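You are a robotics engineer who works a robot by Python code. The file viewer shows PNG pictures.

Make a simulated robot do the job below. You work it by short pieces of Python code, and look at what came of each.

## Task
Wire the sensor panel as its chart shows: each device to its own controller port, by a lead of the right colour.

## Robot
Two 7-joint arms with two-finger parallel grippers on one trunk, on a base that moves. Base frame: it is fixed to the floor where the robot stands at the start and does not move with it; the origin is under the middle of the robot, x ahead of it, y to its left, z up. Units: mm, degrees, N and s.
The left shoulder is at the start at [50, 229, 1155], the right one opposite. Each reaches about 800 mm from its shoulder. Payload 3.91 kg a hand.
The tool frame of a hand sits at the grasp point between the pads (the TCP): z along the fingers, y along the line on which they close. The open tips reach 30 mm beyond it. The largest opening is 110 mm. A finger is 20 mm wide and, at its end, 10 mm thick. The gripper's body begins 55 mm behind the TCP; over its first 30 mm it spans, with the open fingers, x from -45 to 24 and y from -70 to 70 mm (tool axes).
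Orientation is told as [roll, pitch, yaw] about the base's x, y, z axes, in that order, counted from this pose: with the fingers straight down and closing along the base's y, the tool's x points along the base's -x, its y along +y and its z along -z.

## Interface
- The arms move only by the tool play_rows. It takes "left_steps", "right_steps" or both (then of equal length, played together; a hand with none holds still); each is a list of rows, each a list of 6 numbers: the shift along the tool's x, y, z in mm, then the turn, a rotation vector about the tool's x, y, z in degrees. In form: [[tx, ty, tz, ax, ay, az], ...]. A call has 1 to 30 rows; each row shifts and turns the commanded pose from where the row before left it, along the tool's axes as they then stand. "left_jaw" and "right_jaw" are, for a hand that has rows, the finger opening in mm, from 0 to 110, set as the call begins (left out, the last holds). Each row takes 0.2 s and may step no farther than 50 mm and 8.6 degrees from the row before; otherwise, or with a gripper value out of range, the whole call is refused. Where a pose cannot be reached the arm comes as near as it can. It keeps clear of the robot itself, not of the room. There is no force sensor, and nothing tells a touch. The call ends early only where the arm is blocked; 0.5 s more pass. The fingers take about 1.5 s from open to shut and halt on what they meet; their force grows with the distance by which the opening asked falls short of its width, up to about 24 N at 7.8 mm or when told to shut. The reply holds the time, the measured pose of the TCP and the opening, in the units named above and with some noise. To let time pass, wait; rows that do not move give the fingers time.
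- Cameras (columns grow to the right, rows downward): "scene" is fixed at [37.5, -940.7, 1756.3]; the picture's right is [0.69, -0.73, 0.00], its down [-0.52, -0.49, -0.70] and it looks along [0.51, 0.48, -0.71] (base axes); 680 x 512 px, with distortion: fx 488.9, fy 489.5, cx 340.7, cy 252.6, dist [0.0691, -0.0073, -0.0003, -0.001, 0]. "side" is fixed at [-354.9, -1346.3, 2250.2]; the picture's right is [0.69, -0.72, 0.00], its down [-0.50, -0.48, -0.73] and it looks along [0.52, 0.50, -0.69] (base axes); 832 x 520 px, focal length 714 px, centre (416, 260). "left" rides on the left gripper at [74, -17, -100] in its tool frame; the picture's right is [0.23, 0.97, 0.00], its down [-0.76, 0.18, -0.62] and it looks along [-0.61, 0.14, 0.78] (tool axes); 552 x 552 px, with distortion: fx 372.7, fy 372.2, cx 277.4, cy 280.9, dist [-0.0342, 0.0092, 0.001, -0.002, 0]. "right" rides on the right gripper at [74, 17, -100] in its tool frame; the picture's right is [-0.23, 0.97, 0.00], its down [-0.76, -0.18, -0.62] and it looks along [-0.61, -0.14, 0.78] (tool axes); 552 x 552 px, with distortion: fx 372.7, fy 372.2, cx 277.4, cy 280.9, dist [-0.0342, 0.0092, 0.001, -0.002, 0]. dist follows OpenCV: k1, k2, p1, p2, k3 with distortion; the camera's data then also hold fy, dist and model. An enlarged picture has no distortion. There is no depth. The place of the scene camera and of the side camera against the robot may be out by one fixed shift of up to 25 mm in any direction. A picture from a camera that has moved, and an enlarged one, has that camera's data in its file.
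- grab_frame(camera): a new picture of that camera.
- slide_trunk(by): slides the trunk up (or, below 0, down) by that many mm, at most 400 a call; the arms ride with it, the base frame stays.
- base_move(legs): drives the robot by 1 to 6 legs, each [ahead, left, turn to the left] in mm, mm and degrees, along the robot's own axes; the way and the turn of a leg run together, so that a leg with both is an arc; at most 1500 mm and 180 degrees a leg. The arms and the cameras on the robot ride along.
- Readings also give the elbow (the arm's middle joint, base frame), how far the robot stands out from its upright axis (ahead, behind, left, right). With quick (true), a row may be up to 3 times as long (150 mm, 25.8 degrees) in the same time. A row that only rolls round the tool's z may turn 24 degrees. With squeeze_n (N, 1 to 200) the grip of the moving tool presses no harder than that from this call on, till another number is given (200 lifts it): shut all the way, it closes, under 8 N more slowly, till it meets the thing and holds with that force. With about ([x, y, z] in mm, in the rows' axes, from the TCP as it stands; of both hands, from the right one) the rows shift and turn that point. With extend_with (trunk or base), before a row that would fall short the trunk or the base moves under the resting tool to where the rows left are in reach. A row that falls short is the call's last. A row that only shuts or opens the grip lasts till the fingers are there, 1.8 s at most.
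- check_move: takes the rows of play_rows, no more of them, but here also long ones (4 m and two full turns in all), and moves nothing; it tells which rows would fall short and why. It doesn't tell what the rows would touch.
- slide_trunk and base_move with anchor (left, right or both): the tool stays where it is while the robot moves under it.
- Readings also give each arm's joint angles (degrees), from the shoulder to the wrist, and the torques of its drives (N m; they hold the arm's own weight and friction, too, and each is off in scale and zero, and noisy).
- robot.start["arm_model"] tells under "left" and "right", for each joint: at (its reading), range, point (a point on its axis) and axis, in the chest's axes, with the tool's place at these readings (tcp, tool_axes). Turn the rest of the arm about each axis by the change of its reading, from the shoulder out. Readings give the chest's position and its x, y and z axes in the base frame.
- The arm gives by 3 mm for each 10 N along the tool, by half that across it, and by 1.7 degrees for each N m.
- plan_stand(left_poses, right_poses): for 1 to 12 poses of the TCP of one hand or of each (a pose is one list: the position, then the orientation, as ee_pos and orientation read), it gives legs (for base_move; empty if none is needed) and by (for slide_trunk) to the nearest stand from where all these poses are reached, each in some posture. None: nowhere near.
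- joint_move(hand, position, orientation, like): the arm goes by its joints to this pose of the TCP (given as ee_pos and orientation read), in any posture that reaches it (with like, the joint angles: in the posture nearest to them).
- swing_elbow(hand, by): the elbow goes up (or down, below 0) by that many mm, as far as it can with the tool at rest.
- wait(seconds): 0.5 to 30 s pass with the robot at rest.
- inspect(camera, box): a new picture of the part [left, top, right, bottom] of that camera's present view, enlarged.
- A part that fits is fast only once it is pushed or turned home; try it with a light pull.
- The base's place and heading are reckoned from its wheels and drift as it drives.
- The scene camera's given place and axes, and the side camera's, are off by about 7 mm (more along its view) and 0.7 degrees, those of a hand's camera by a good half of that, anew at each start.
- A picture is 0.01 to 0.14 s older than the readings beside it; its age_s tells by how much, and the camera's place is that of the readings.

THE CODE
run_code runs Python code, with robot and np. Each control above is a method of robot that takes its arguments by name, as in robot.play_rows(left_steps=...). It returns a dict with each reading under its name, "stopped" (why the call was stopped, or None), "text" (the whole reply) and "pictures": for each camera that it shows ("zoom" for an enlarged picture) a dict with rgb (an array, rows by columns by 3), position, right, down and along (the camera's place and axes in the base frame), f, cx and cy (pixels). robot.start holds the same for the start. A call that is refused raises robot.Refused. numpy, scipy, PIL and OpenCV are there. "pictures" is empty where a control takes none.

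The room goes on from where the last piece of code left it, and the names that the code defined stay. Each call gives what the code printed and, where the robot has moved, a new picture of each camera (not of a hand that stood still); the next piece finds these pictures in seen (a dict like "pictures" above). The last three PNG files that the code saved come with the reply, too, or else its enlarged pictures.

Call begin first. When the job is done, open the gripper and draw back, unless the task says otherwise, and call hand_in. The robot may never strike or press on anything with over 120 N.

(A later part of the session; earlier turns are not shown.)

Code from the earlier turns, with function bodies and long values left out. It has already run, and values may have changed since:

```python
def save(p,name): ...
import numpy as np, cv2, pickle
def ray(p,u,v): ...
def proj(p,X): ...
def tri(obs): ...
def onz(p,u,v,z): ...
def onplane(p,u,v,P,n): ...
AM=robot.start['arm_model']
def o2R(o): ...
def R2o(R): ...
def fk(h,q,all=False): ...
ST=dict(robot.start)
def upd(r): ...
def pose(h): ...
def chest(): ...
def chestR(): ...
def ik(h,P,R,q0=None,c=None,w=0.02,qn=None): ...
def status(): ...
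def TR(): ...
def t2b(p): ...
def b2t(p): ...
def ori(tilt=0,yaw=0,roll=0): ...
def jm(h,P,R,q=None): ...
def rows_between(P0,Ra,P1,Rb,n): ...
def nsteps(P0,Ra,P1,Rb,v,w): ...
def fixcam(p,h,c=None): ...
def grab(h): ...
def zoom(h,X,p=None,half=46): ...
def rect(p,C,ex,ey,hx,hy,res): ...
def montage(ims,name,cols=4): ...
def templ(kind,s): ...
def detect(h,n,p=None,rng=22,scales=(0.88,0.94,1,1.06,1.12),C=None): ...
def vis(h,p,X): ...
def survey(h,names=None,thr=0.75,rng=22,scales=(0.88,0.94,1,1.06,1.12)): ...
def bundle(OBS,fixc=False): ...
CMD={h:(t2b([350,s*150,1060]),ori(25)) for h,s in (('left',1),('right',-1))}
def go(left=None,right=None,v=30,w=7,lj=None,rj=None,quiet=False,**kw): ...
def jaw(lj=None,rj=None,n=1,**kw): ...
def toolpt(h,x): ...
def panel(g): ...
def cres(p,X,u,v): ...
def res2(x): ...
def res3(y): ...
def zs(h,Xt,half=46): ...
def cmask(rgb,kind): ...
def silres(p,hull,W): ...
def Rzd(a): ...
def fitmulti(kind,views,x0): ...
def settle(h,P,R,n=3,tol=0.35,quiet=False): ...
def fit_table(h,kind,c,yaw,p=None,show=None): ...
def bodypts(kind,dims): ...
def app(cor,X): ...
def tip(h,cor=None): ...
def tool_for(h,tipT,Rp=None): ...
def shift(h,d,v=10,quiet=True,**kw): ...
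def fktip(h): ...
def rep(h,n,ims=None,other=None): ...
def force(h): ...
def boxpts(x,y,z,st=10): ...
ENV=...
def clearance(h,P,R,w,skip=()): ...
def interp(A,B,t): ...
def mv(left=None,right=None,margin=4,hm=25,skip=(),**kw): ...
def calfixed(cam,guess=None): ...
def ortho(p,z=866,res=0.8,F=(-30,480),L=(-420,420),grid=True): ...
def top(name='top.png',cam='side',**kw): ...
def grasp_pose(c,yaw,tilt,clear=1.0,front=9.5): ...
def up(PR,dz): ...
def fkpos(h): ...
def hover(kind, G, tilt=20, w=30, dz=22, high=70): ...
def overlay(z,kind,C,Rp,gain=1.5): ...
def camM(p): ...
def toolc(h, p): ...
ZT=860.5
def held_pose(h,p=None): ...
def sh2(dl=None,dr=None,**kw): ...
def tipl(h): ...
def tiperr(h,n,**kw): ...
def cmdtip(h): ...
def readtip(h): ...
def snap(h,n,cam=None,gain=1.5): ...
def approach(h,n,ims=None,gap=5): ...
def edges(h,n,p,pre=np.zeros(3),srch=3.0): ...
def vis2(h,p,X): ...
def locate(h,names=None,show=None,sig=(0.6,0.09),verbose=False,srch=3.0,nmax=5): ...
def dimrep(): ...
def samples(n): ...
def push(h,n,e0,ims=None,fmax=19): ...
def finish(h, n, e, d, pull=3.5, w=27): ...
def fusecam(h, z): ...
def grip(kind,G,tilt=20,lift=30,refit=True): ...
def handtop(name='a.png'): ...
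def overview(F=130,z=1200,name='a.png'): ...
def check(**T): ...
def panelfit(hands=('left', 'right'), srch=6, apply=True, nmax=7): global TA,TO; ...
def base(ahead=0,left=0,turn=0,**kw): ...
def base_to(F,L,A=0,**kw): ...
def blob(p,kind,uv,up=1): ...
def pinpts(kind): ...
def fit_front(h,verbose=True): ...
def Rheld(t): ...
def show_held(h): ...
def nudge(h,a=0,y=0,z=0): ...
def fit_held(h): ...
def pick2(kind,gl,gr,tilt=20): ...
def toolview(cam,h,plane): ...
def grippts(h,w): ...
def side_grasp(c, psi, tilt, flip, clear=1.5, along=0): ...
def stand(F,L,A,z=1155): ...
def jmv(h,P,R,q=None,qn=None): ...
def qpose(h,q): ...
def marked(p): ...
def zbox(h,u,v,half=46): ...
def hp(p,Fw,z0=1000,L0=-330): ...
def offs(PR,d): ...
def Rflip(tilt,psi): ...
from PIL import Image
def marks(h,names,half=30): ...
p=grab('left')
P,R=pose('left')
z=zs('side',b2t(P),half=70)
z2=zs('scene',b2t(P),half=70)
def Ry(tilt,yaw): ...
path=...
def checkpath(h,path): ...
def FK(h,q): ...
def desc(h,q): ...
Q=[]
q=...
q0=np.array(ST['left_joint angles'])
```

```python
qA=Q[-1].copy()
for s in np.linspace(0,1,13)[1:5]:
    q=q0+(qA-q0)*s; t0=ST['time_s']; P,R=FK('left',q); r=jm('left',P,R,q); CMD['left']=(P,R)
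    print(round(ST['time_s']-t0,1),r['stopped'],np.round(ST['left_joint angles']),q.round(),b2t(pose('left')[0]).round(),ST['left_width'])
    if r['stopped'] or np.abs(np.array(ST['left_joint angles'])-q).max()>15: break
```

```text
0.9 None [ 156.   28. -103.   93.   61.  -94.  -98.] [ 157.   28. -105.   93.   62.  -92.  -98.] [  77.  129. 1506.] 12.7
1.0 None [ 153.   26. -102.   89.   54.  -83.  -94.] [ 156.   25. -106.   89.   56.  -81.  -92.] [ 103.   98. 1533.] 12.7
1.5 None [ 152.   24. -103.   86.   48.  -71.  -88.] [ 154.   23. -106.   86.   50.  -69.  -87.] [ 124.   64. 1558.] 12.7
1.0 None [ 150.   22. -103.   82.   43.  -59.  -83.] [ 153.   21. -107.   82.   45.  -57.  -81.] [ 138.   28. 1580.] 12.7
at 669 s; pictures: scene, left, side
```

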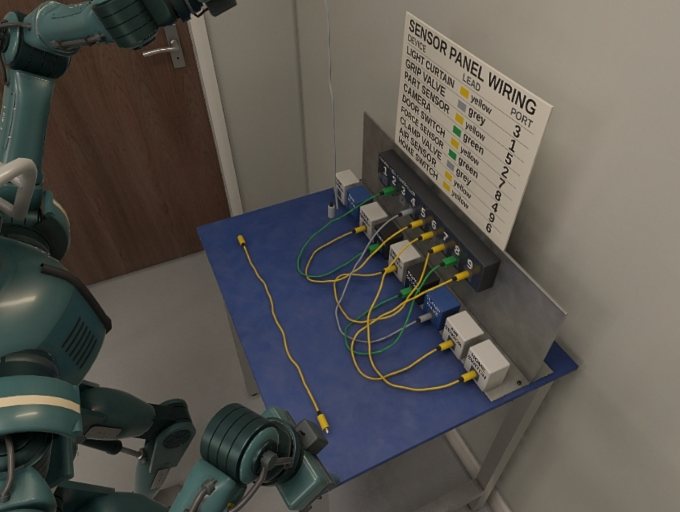

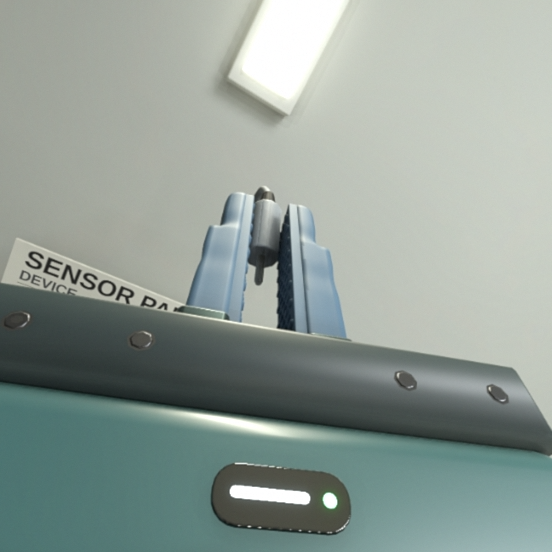

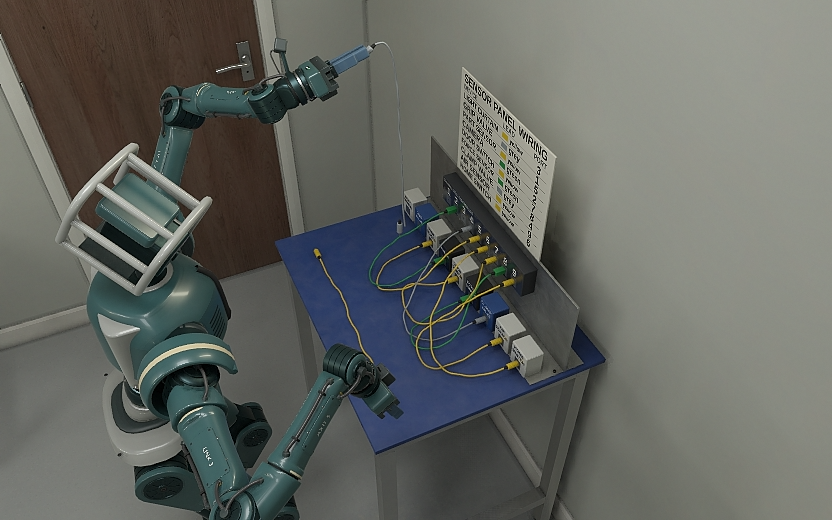

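```python
for s in np.linspace(0,1,13)[5:]:
    q=q0+(qA-q0)*s; t0=ST['time_s']; P,R=FK('left',q); r=jm('left',P,R,q); CMD['left']=(P,R)
    print(round(ST['time_s']-t0,1),r['stopped'],np.round(ST['left_joint angles']),q.round(),b2t(pose('left')[0]).round(),ST['left_width'])
    if r['stopped'] or np.abs(np.array(ST['left_joint angles'])-q).max()>25: break
upd(robot.wait(seconds=2))
```

```text
3.9 None [ 150.   19. -106.   78.   38.  -46.  -77.] [ 151.   19. -107.   78.   39.  -46.  -76.] [ 144.  -10. 1596.] 12.7
1.1 None [ 150.   17. -110.   75.   32.  -33.  -68.] [ 150.   17. -108.   75.   33.  -34.  -70.] [ 145.  -47. 1603.] 12.7
1.0 None [ 148.   15. -108.   71.   27.  -22.  -65.] [ 148.   15. -108.   71.   27.  -23.  -65.] [ 146.  -83. 1603.] 12.7
0.9 None [ 146.   13. -109.   68.   21.  -11.  -59.] [ 147.   13. -109.   68.   21.  -11.  -59.] [ 142. -116. 1592.] 12.7
1.1 None [ 145.   10. -110.   64.   21.    1.  -59.] [ 145.   11. -109.   64.   15.    1.  -53.] [ 138. -147. 1570.] 12.7
1.0 None [ 144.    9. -110.   61.   10.   12.  -49.] [ 143.    9. -110.   61.   10.   12.  -48.] [ 136. -172. 1541.] 12.7
1.0 None [ 142.    6. -111.   57.    4.   24.  -42.] [ 142.    6. -110.   57.    4.   24.  -42.] [ 131. -188. 1508.] 12.7
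1.0 None [ 141.    4. -112.   54.   -1.   35.  -37.] [ 140.    4. -111.   53.   -2.   36.  -37.] [ 131. -198. 1469.] 12.7
at 682 s; pictures: scene, left, side
```

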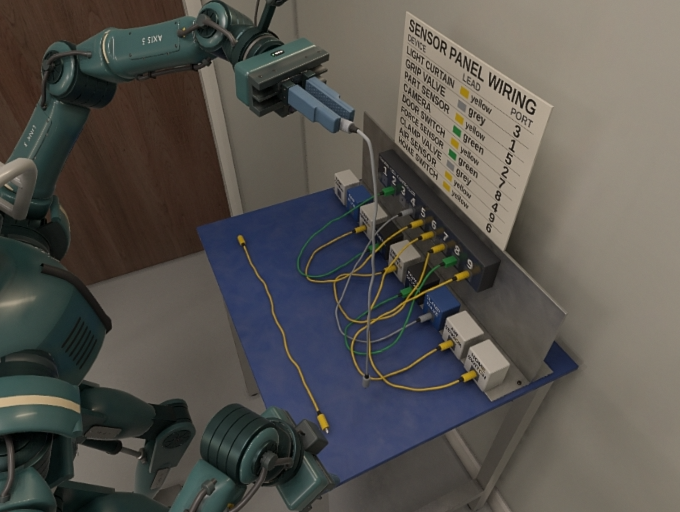

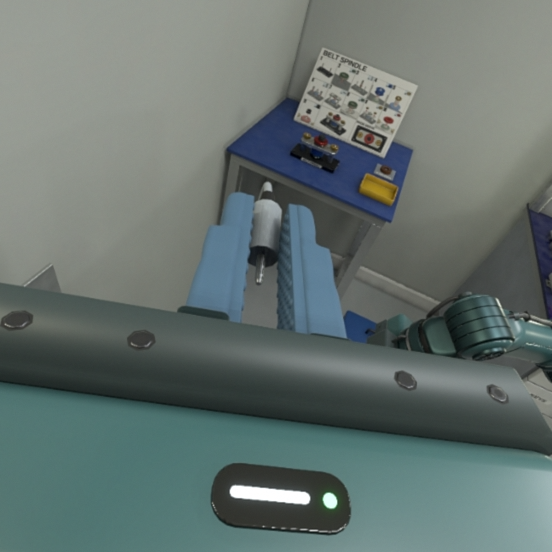

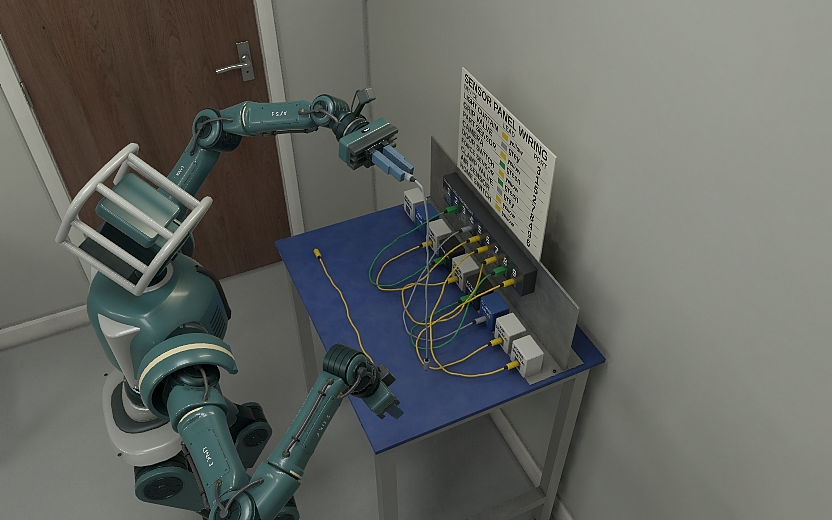

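```python
path=[(t2b([130,-200,1440]),Ry(72,-88)),(t2b([130,-200,1400]),Ry(70,-88)),(t2b([130,50,1150]),Ry(65,-90)),(t2b([130,300,884]),Ry(65,-90))]
checkpath('left',path)
mv(left=path[0],v=10,w=3); upd(robot.wait(seconds=3))
ims=[zs(c,[130,-270,890],half=80)['rgb'] for c in('scene','side')]; montage(ims,'a.png',2)
print(ST['left_joint angles'])
```

```text
every row is in reach
left at [ 130.42 -200.09 1439.9 ] err [ 0.42 -0.09 -0.1 ] [-0.1  -0.    0.21] w 12.7
[130.5, -5.0, -104.9, 28.9, -0.4, 65.7, -48.7]
at 687 s; pictures: scene, left, side, a.png
```

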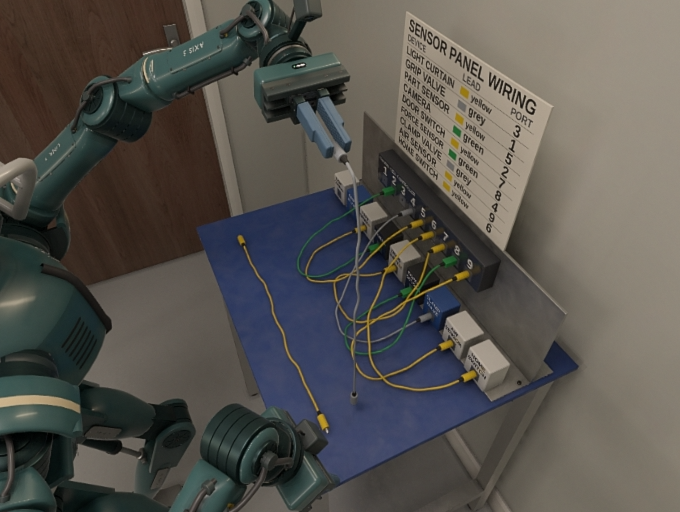

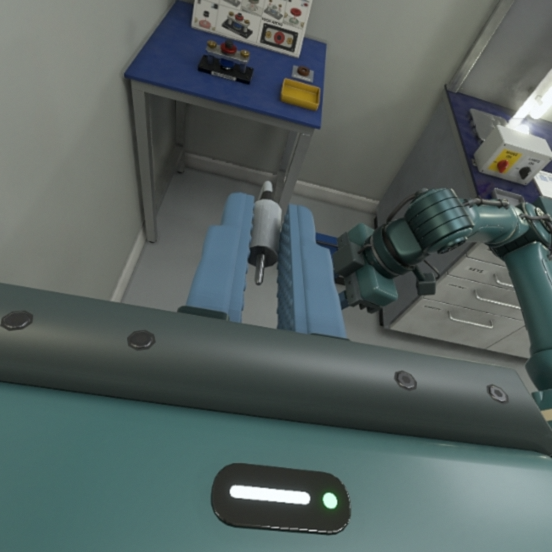

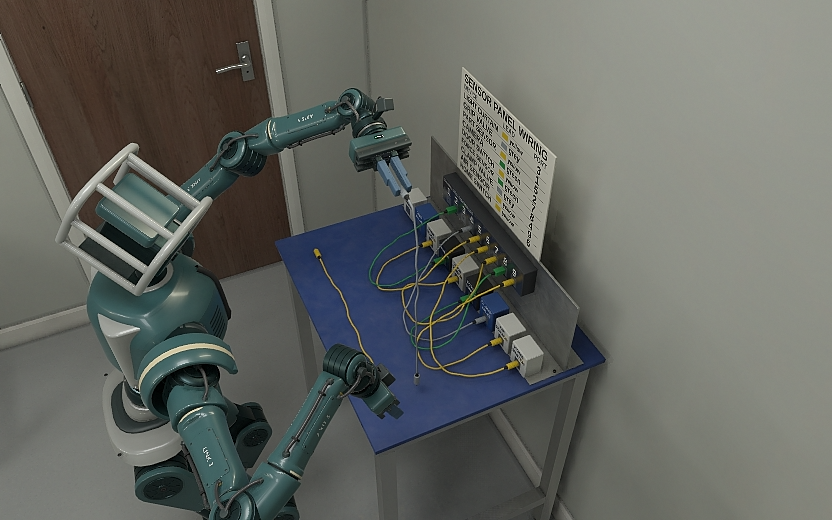

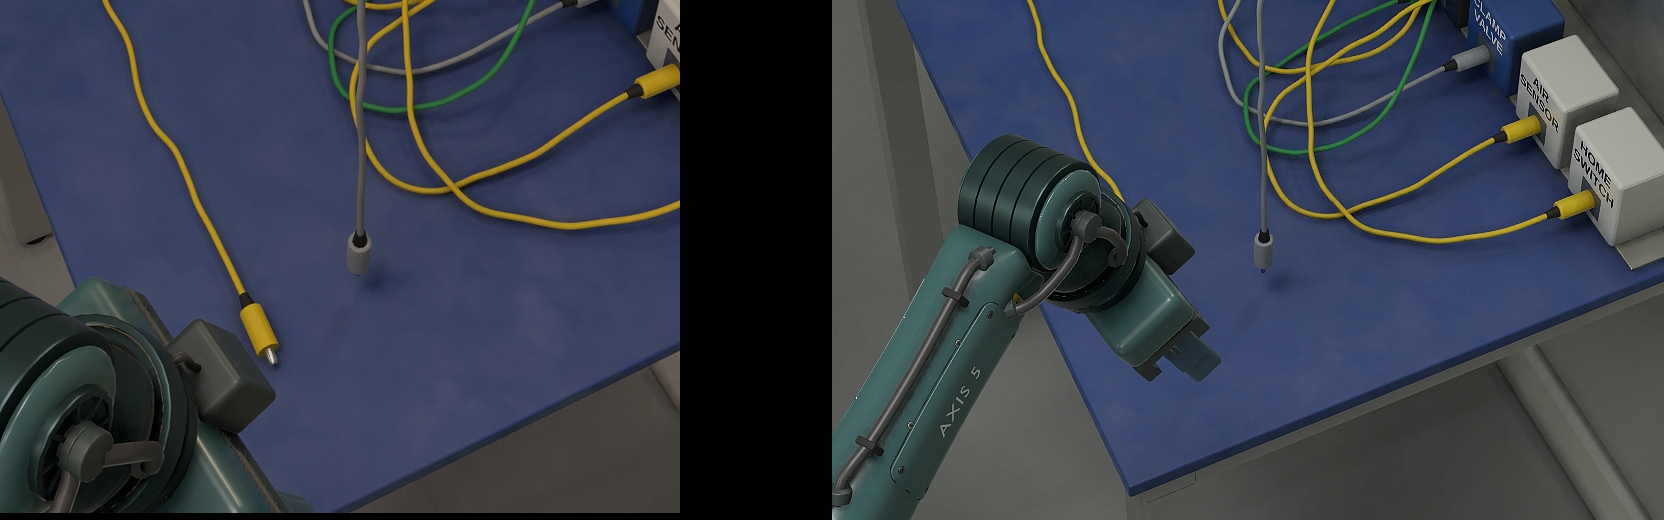

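```python
mv(left=(t2b([122,-215,1428]),Ry(72,-88)),v=5,w=3,quiet=True)
mv(left=(t2b([122,-170,1405]),Ry(70,-89)),v=6,w=3,quiet=True)
mv(left=(t2b([125,-90,1350]),Ry(68,-90)),v=10,w=3)
ims=[zs(c,[130,-240,890],half=90)['rgb'] for c in('scene','side')]; montage(ims,'a.png',2)
```

```text
left at [ 124.1  -90.6 1349.9] err [-0.9 -0.6 -0.1] [ 0.2  -0.04  0.1 ] w 12.7
at 694 s; pictures: scene, left, side, a.png
```

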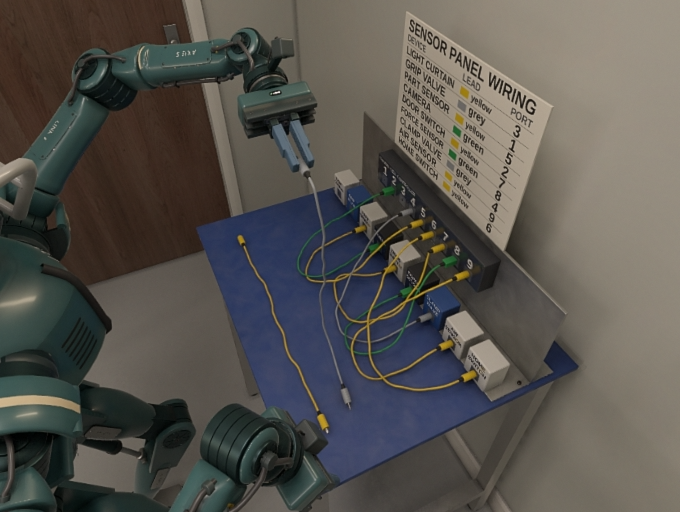

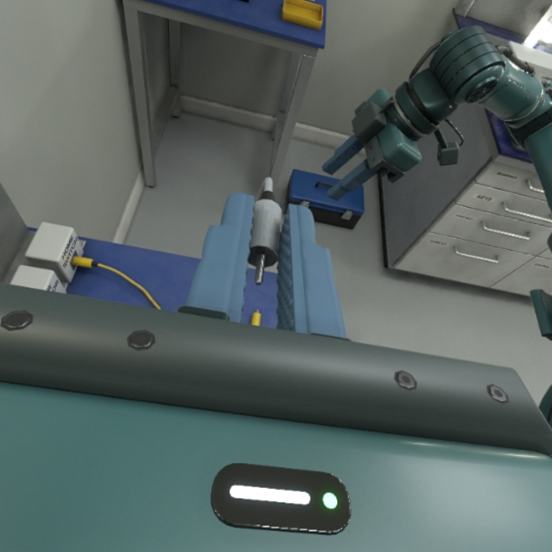

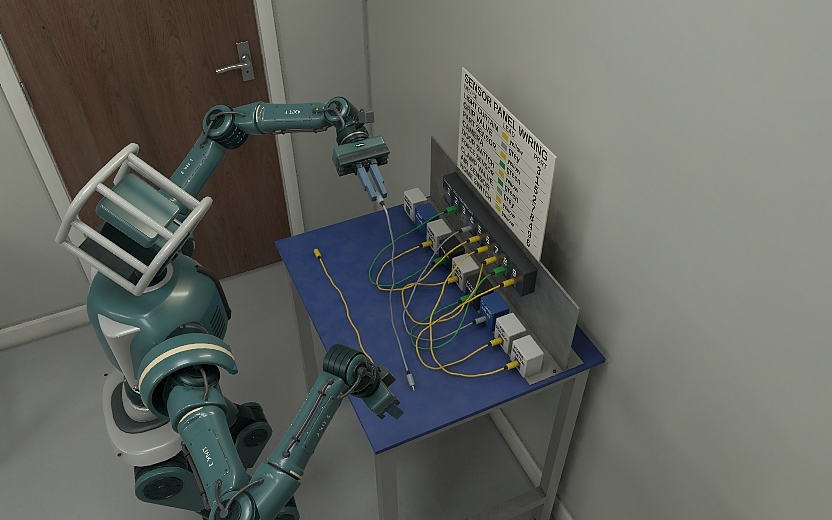

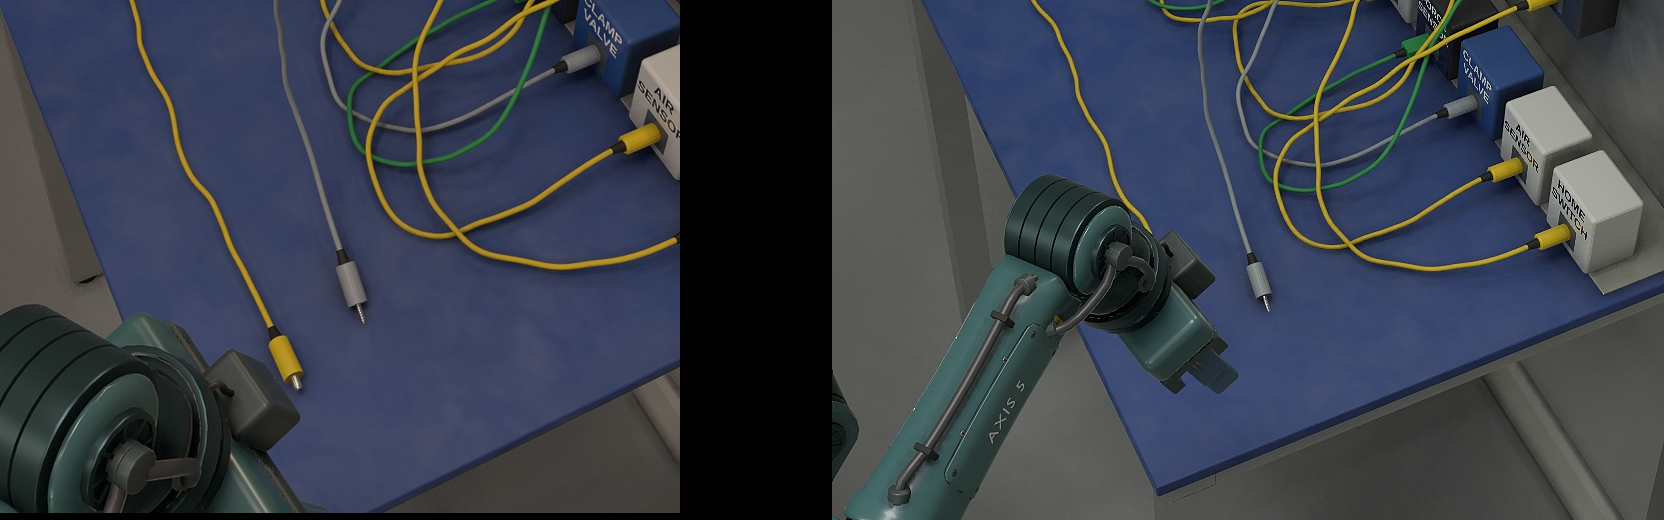

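```python
mv(left=(t2b([128,120,1130]),Ry(65,-90)),v=15,w=3,quiet=True)
mv(left=(t2b([130,295,935]),Ry(65,-90)),v=12,w=3)
print(ST['left_joint angles'],b2t(ST['left_elbow']))
ims=[zs(c,[130,280,900],half=90)['rgb'] for c in('scene','side')]; montage(ims,'a.png',2); top('b.png')
```

```text
left at [130.87 297.07 933.4 ] err [ 0.87  2.07 -1.6 ] [ 0.2  -0.04  0.3 ] w 12.6
[85.8, 55.9, -116.3, 53.1, -8.0, 84.0, -114.8] [-141.8   422.34 1135.2 ]
at 704 s; pictures: scene, left, side, a.png, b.png
```

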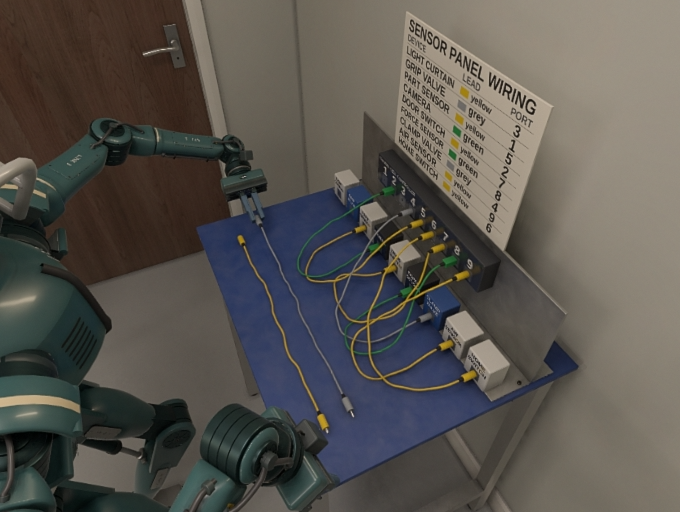

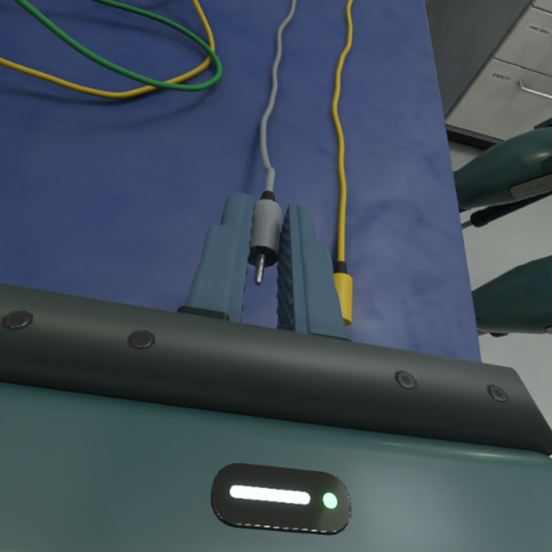

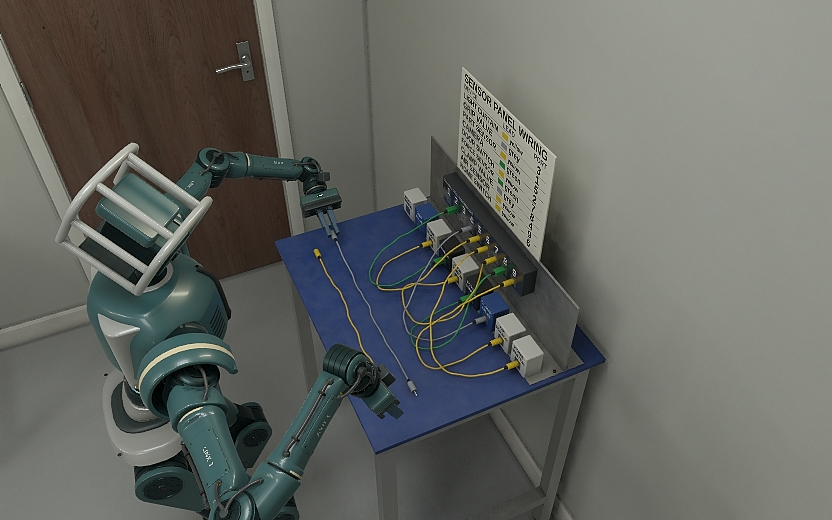

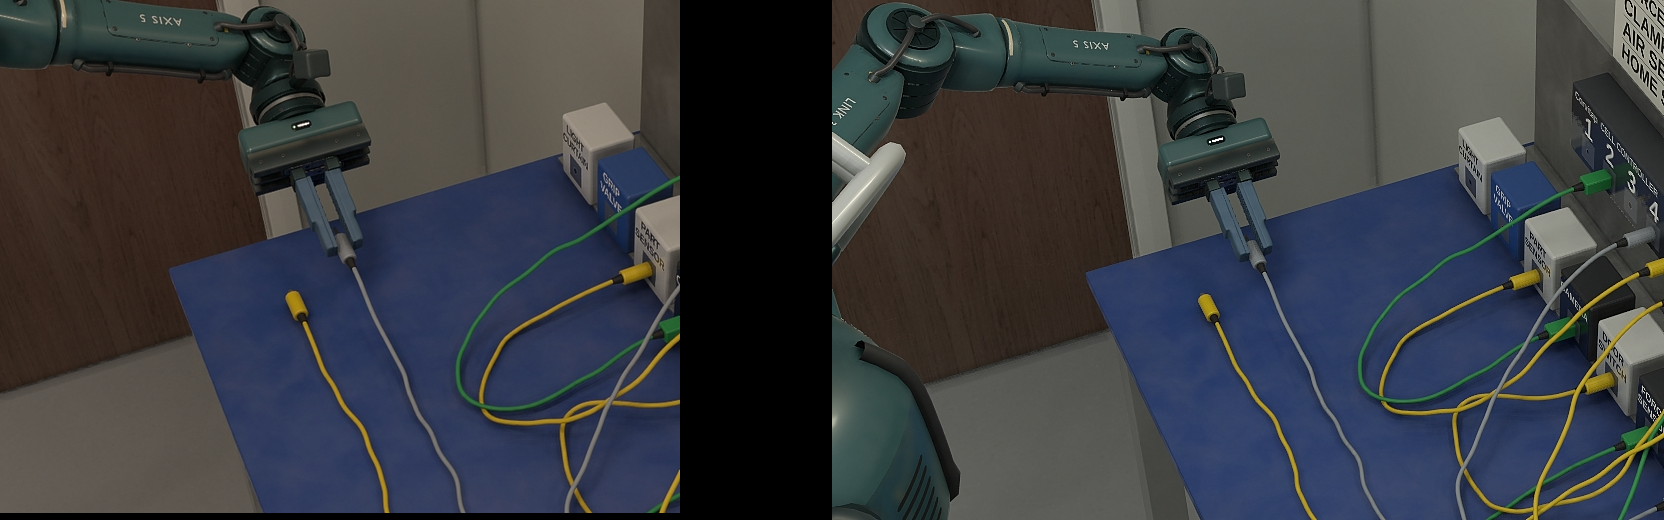

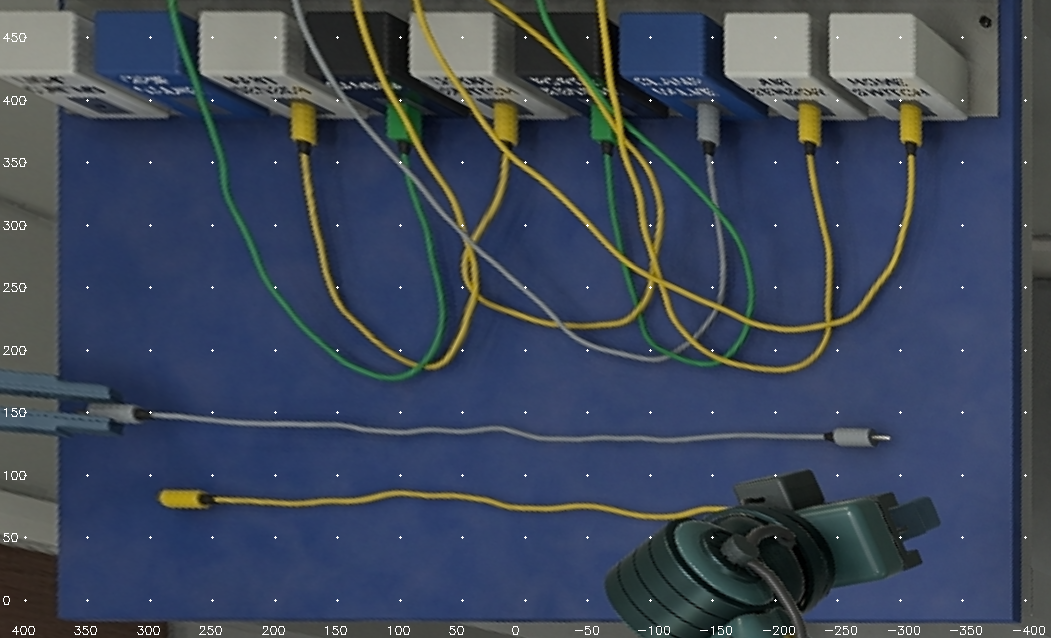

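```python
mv(left=(t2b([130,303,895]),Ry(64,-90)),v=8,w=3)
P,R=toolc('left',grab('left')); print(b2t(P),b2t(pose('left')[0]))
zt=ZT+22.1+2.5+(CMD['left'][0][2]-0.5*(P[2]+pose('left')[0][2])); print(zt)
mv(left=(t2b([130,303,zt]),Ry(64,-90)),v=3,w=3,margin=0.5)
ims=[zs(c,[130,285,870],half=45)['rgb'] for c in('scene','side')]; montage(ims,'a.png',2)
```

```text
left at [129.82 303.64 894.4 ] err [-0.18  0.64 -0.6 ] [-0.4  -0.26  0.25] w 12.6
[129.64 303.73 893.52] [129.82 303.64 894.4 ]
886.1396812152768
left at [129.09 303.57 885.9 ] err [-0.91  0.57 -0.24] [-0.6  -0.3   0.04] w 12.6
at 707 s; pictures: scene, left, side, a.png
```

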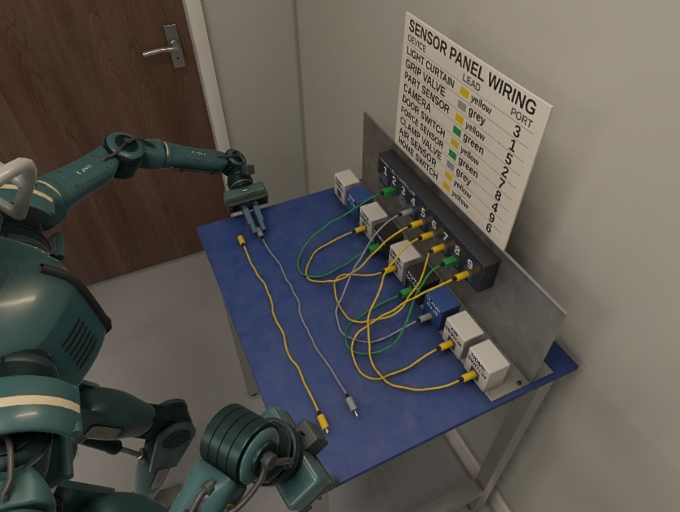

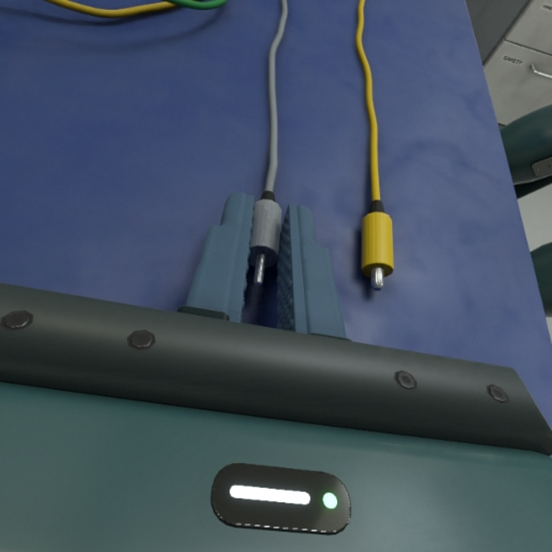

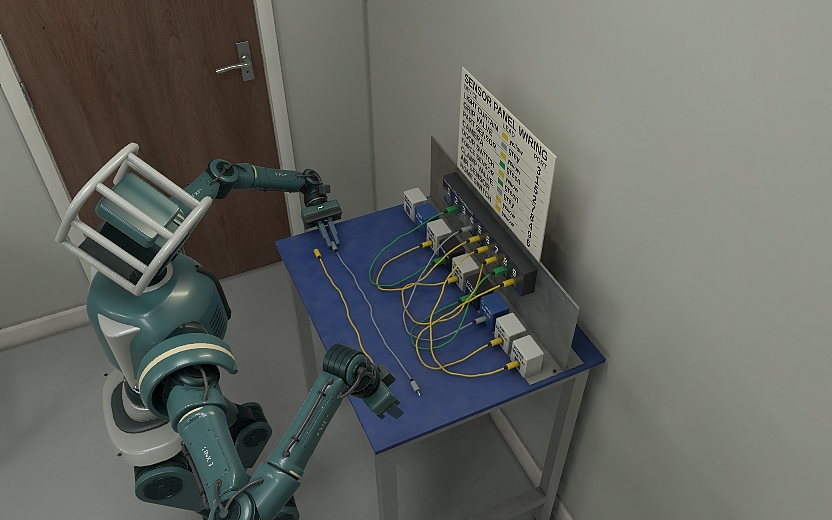

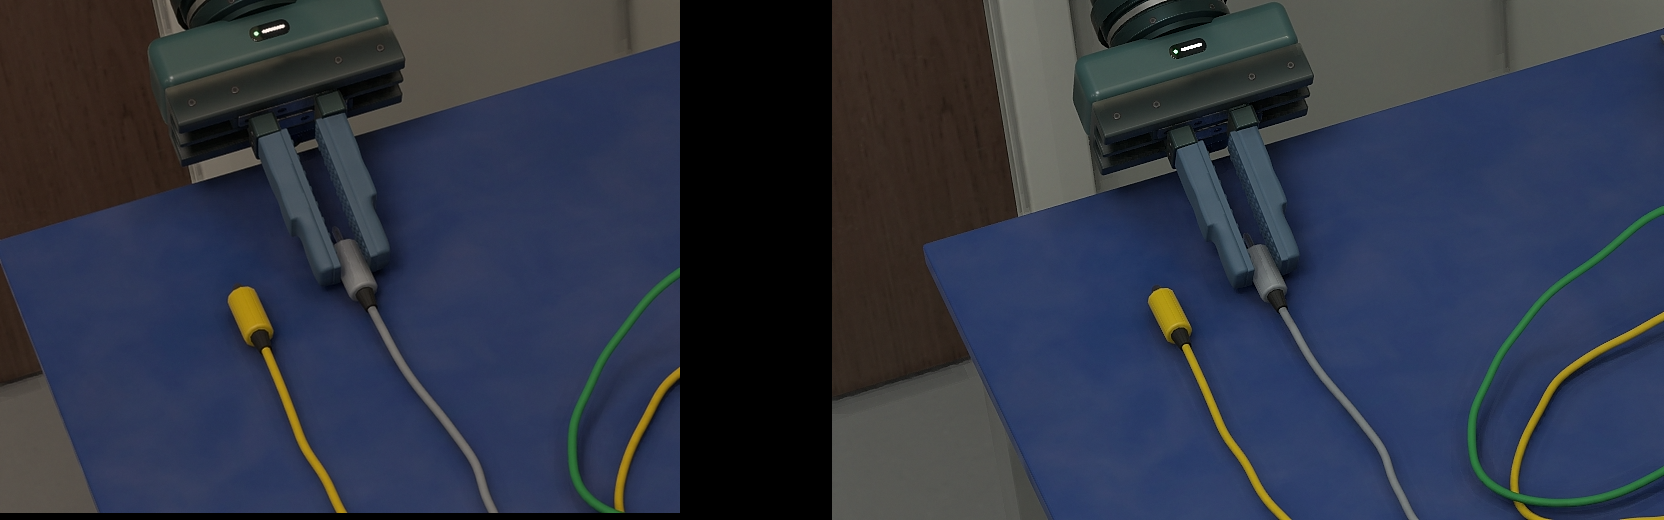

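```python
jaw(lj=19); upd(robot.wait(seconds=0.5)); jaw(lj=32)
mv(left=(t2b([130,310,930]),Ry(64,-90)),v=8,w=3,margin=0.5,quiet=True)
mv(left=(t2b([130,300,1040]),Ry(50,-90)),v=20,w=5)
top('b.png'); print(ST['left_joint angles'],ST['right_joint angles'])
T=(t2b([145,265,1040]),ori(20,65))
check(left=T)
for q0_ in ([86,56,-116,53,-8,84,-115],[58,24,-43,124,57,-114,42],[20,35,0,80,0,0,0],[60,40,-60,80,60,-60,-150],[60,40,-60,80,-60,60,150]):
    q,e=ik('left',*T,q0=np.array(q0_,float),qn=np.array(q0_,float)); print(q.round(),round(e,1))
```

```text
widths 18.9 40.5
widths 31.7 40.5
left at [ 128.71  298.48 1039.1 ] err [-1.29 -1.52 -0.9 ] [ 0.   -0.19  0.24] w 31.7
[111.0, 60.4, -124.4, 66.5, -23.4, 81.5, -96.5] [65.6, 89.7, -41.8, 123.5, 93.0, -87.1, 24.1]
every row is in reach
[ 116.   46. -117.   92.  -91.   88.  -73.] 0.0
[  80.   47.  -65.   92.   63. -113.  101.] 0.0
[  60.  -21.   30.   92.  -62. -113.   21.] 3.6
[ 130.   31. -145.  124.   59.  -72. -170.] 182.7
[ 108.   48. -104.   92.   82.  -95.  107.] 0.0
at 712 s; pictures: scene, left, side, b.png
```

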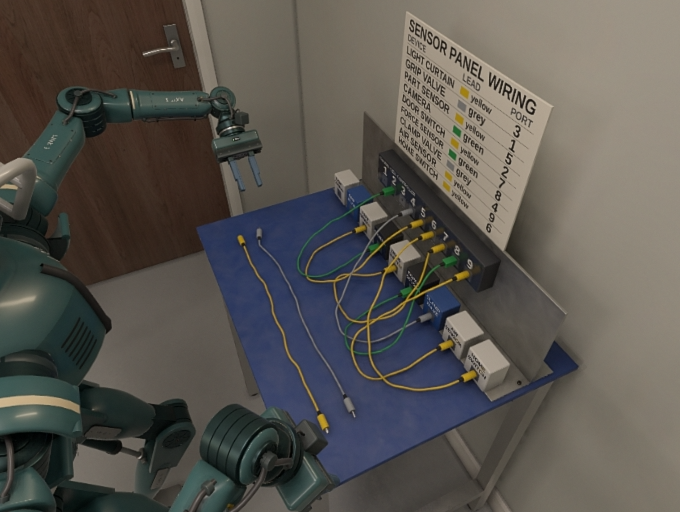

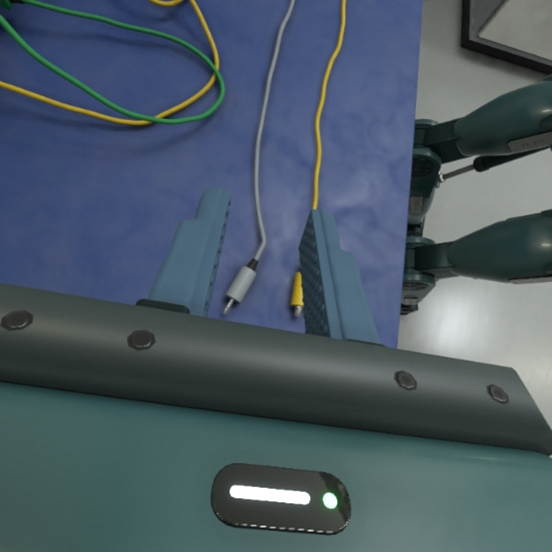

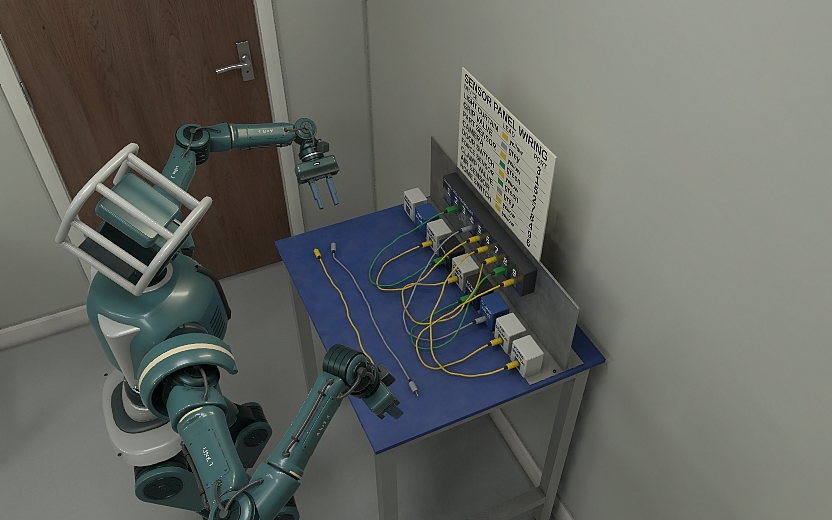

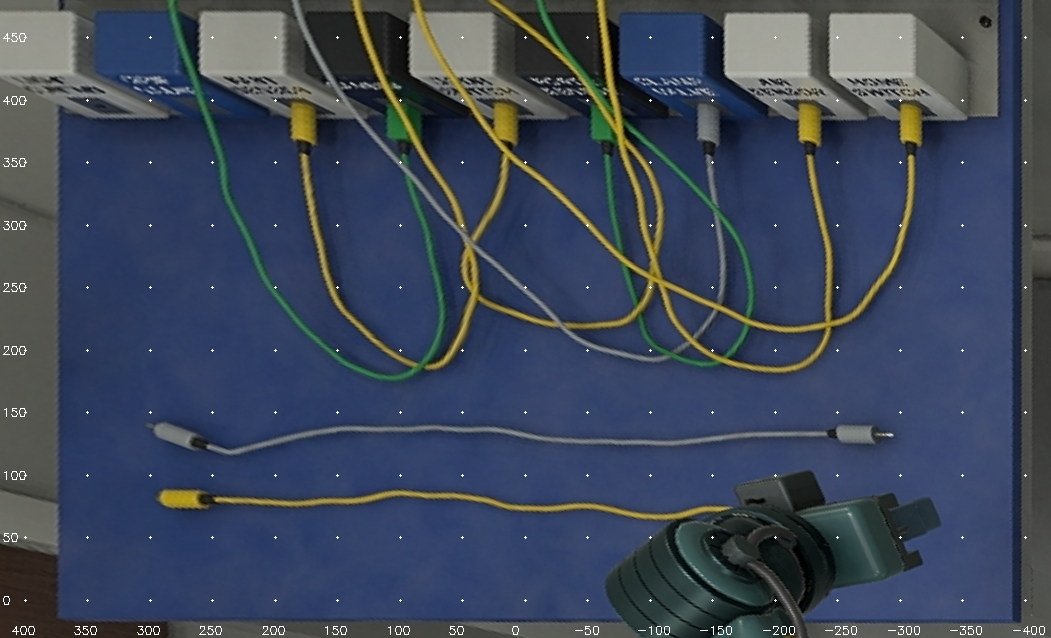

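```python
mv(left=(t2b([60,280,1130]),Ry(40,-90)),v=25,w=6)
q0=np.array(ST['left_joint angles']); T=(t2b([70,250,1130]),ori(20,30))
qB,e=ik('left',*T,q0=np.array([80,47,-65,92,63,-113,101.]),qn=np.array([80,47,-65,92,63,-100,60.])); print(e)
for s in np.linspace(0,1,11):
    q=q0+(qB-q0)*s; print(desc('left',q),clearance('left',*FK('left',q),32))
```

```text
left at [  59.99  281.23 1127.5 ] err [-0.01  1.23 -2.5 ] [-0.4  -0.15  0.14] w 31.7
0.0010242767023522345
q [ 129.   71. -119.   88.  -40.   86.  -73.] tcp [  61.  280. 1130.] z [ 0.   -0.65 -0.76] x [ 0.   -0.76  0.65] (239.7, 'finger', 'table')
q [ 125.   70. -113.   91.  -28.   66.  -58.] tcp [ 105.  220. 1183.] z [ 0.22 -0.83 -0.51] x [ 0.2  -0.47  0.86] (297.2, 'finger', 'table')
q [ 121.   69. -108.   93.  -16.   46.  -43.] tcp [ 141.  185. 1247.] z [ 0.41 -0.89 -0.2 ] x [ 0.39 -0.03  0.92] (307.1, 'finger', 'chart')
q [ 117.   67. -102.   95.   -4.   26.  -28.] tcp [ 173.  177. 1302.] z [ 0.58 -0.81  0.07] x [0.53 0.44 0.73] (274.1, 'finger', 'chart')
q [114.  66. -97.  98.   8.   7. -13.] tcp [ 202.  191. 1336.] z [ 0.75 -0.62  0.23] x [0.56 0.78 0.3 ] (246.9, 'finger', 'chart')
q [110.  65. -91. 100.  20. -13.   2.] tcp [ 225.  214. 1338.] z [ 0.89 -0.39  0.22] x [ 0.44  0.86 -0.24] (227.6, 'finger', 'chart')
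q [106.  64. -85. 102.  32. -33.  17.] tcp [ 236.  236. 1310.] z [ 0.98 -0.18  0.06] x [ 0.17  0.7  -0.69] (219.1, 'finger', 'chart')
q [102.  62. -80. 105.  44. -53.  32.] tcp [ 227.  248. 1261.] z [ 0.98 -0.03 -0.21] x [-0.19  0.38 -0.9 ] (228.1, 'finger', 'chart')
q [ 99.  61. -74. 107.  56. -73.  47.] tcp [ 195.  250. 1205.] z [ 0.85  0.06 -0.52] x [-0.52  0.03 -0.85] (254.4, 'finger', 'ctrl')
q [ 95.  60. -68. 109.  68. -93.  63.] tcp [ 140.  248. 1157.] z [ 0.61  0.11 -0.79] x [-0.74 -0.26 -0.61] (264.8, 'finger', 'table')
q [  91.   58.  -63.  112.   80. -113.   78.] tcp [  70.  250. 1130.] z [ 0.3   0.17 -0.94] x [-0.81 -0.47 -0.34] (237.9, 'finger', 'table')
at 713 s; pictures: scene, left, side
```

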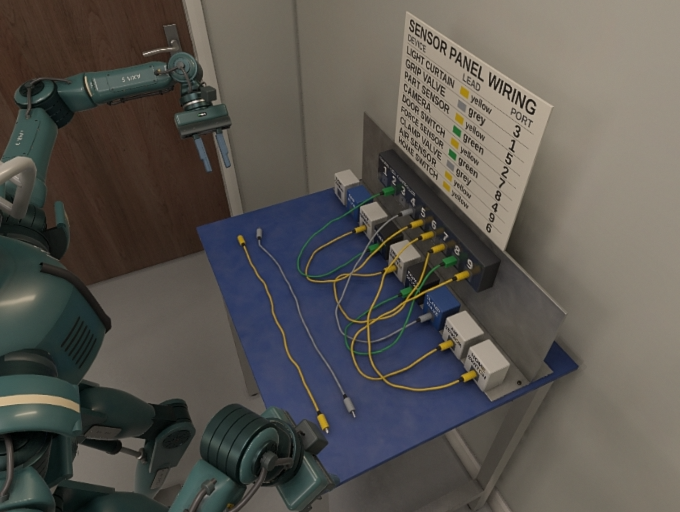

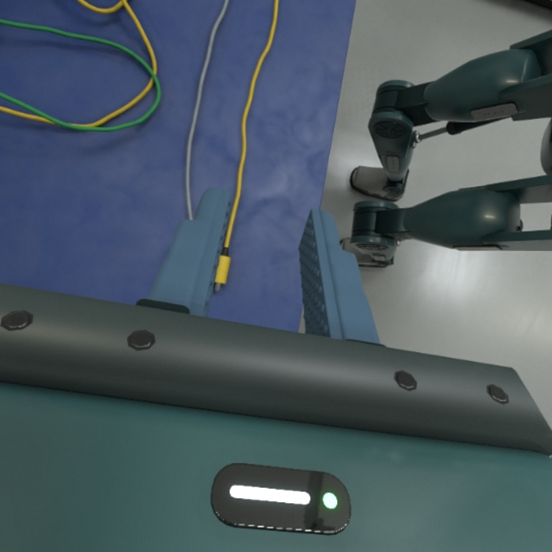

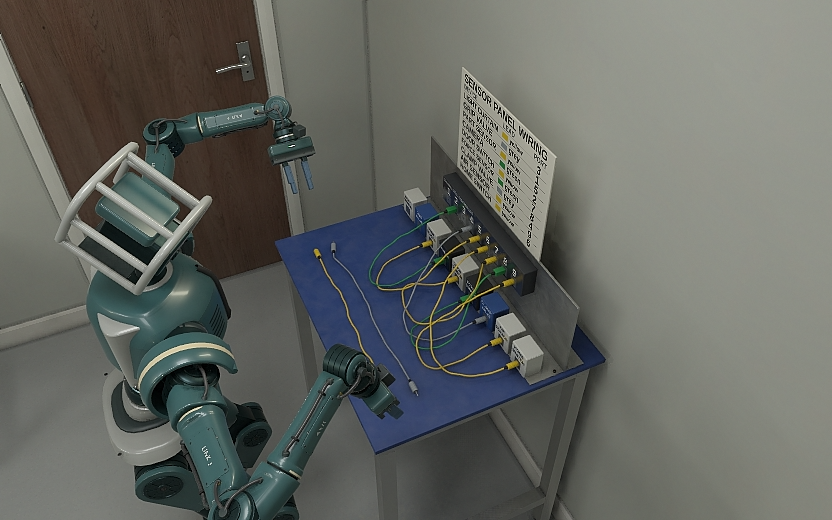

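```python
for s in np.linspace(0,1,6)[1:]:
    q=q0+(qB-q0)*s; P,R=FK('left',q); r=jm('left',P,R,q); CMD['left']=(P,R)
    print(r['stopped'],np.round(ST['left_joint angles']),q.round())
    assert not r['stopped'] and np.abs(np.array(ST['left_joint angles'])-q).max()<30
mv(left=(t2b([110,170,1130]),ori(20,10)),right=(t2b([110,-290,1130]),ori(20,-10)),v=25,quiet=True)
base_to(-310,0,0); status()
panelfit(); panelfit(srch=2)
```

```text
None [ 122.   68. -109.   92.  -15.   47.  -43.] [ 121.   69. -108.   93.  -16.   46.  -43.]
None [115.  66. -98.  97.  13.   7. -17.] [114.  66. -97.  98.   8.   7. -13.]
None [116.  63. -96. 101.  32. -31.  22.] [106.  64. -85. 102.  32. -33.  17.]
None [109.  62. -87. 107.  59. -68.  50.] [ 99.  61. -74. 107.  56. -73.  47.]
None [  94.   59.  -67.  111.   81. -111.   78.] [  91.   58.  -63.  112.   80. -113.   78.]
base in table frame [-308.39    1.09] 0.11
left [ 593.2 -183.1 1129.5] [  0.1 -20.1 -10.2] w 31.7 q [  98.9   47.3  -73.5  104.1   82.6 -103.    64.9] elb [ 467.2  101.5 1200.4]
right [ 432.2 -610.9 1128.7] [  0.1 -19.9 -30.5] w 40.5 q [  93.8   47.3  -66.9  103.3   79.9 -105.9   61.3] elb [ 149.3 -725.5 1180.8]
t 725.5 base [55.2, -214.3, -21.2] chest [54.4, -215.3, 1159.2] [520.0, 295.0, 512.0, 515.0] [-378.0, 125.0]
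panelfit [ 1.03  1.1  -0.01] inliers 230 of 284 per-cam [ 0.1   0.13 -0.07 -0.03 -0.04 -0.03 -0.09 -0.13  0.37 -0.12  0.02  0.04]
panelfit [ 0.03 -0.05  0.  ] inliers 233 of 279 per-cam [ 0.1   0.02 -0.13 -0.02 -0.04 -0.02 -0.1  -0.02  0.32 -0.12  0.01  0.04]
at 726 s; pictures: scene, right, left, side, 2614_zoom.png, 2615_zoom.png, 2616_zoom.png
```

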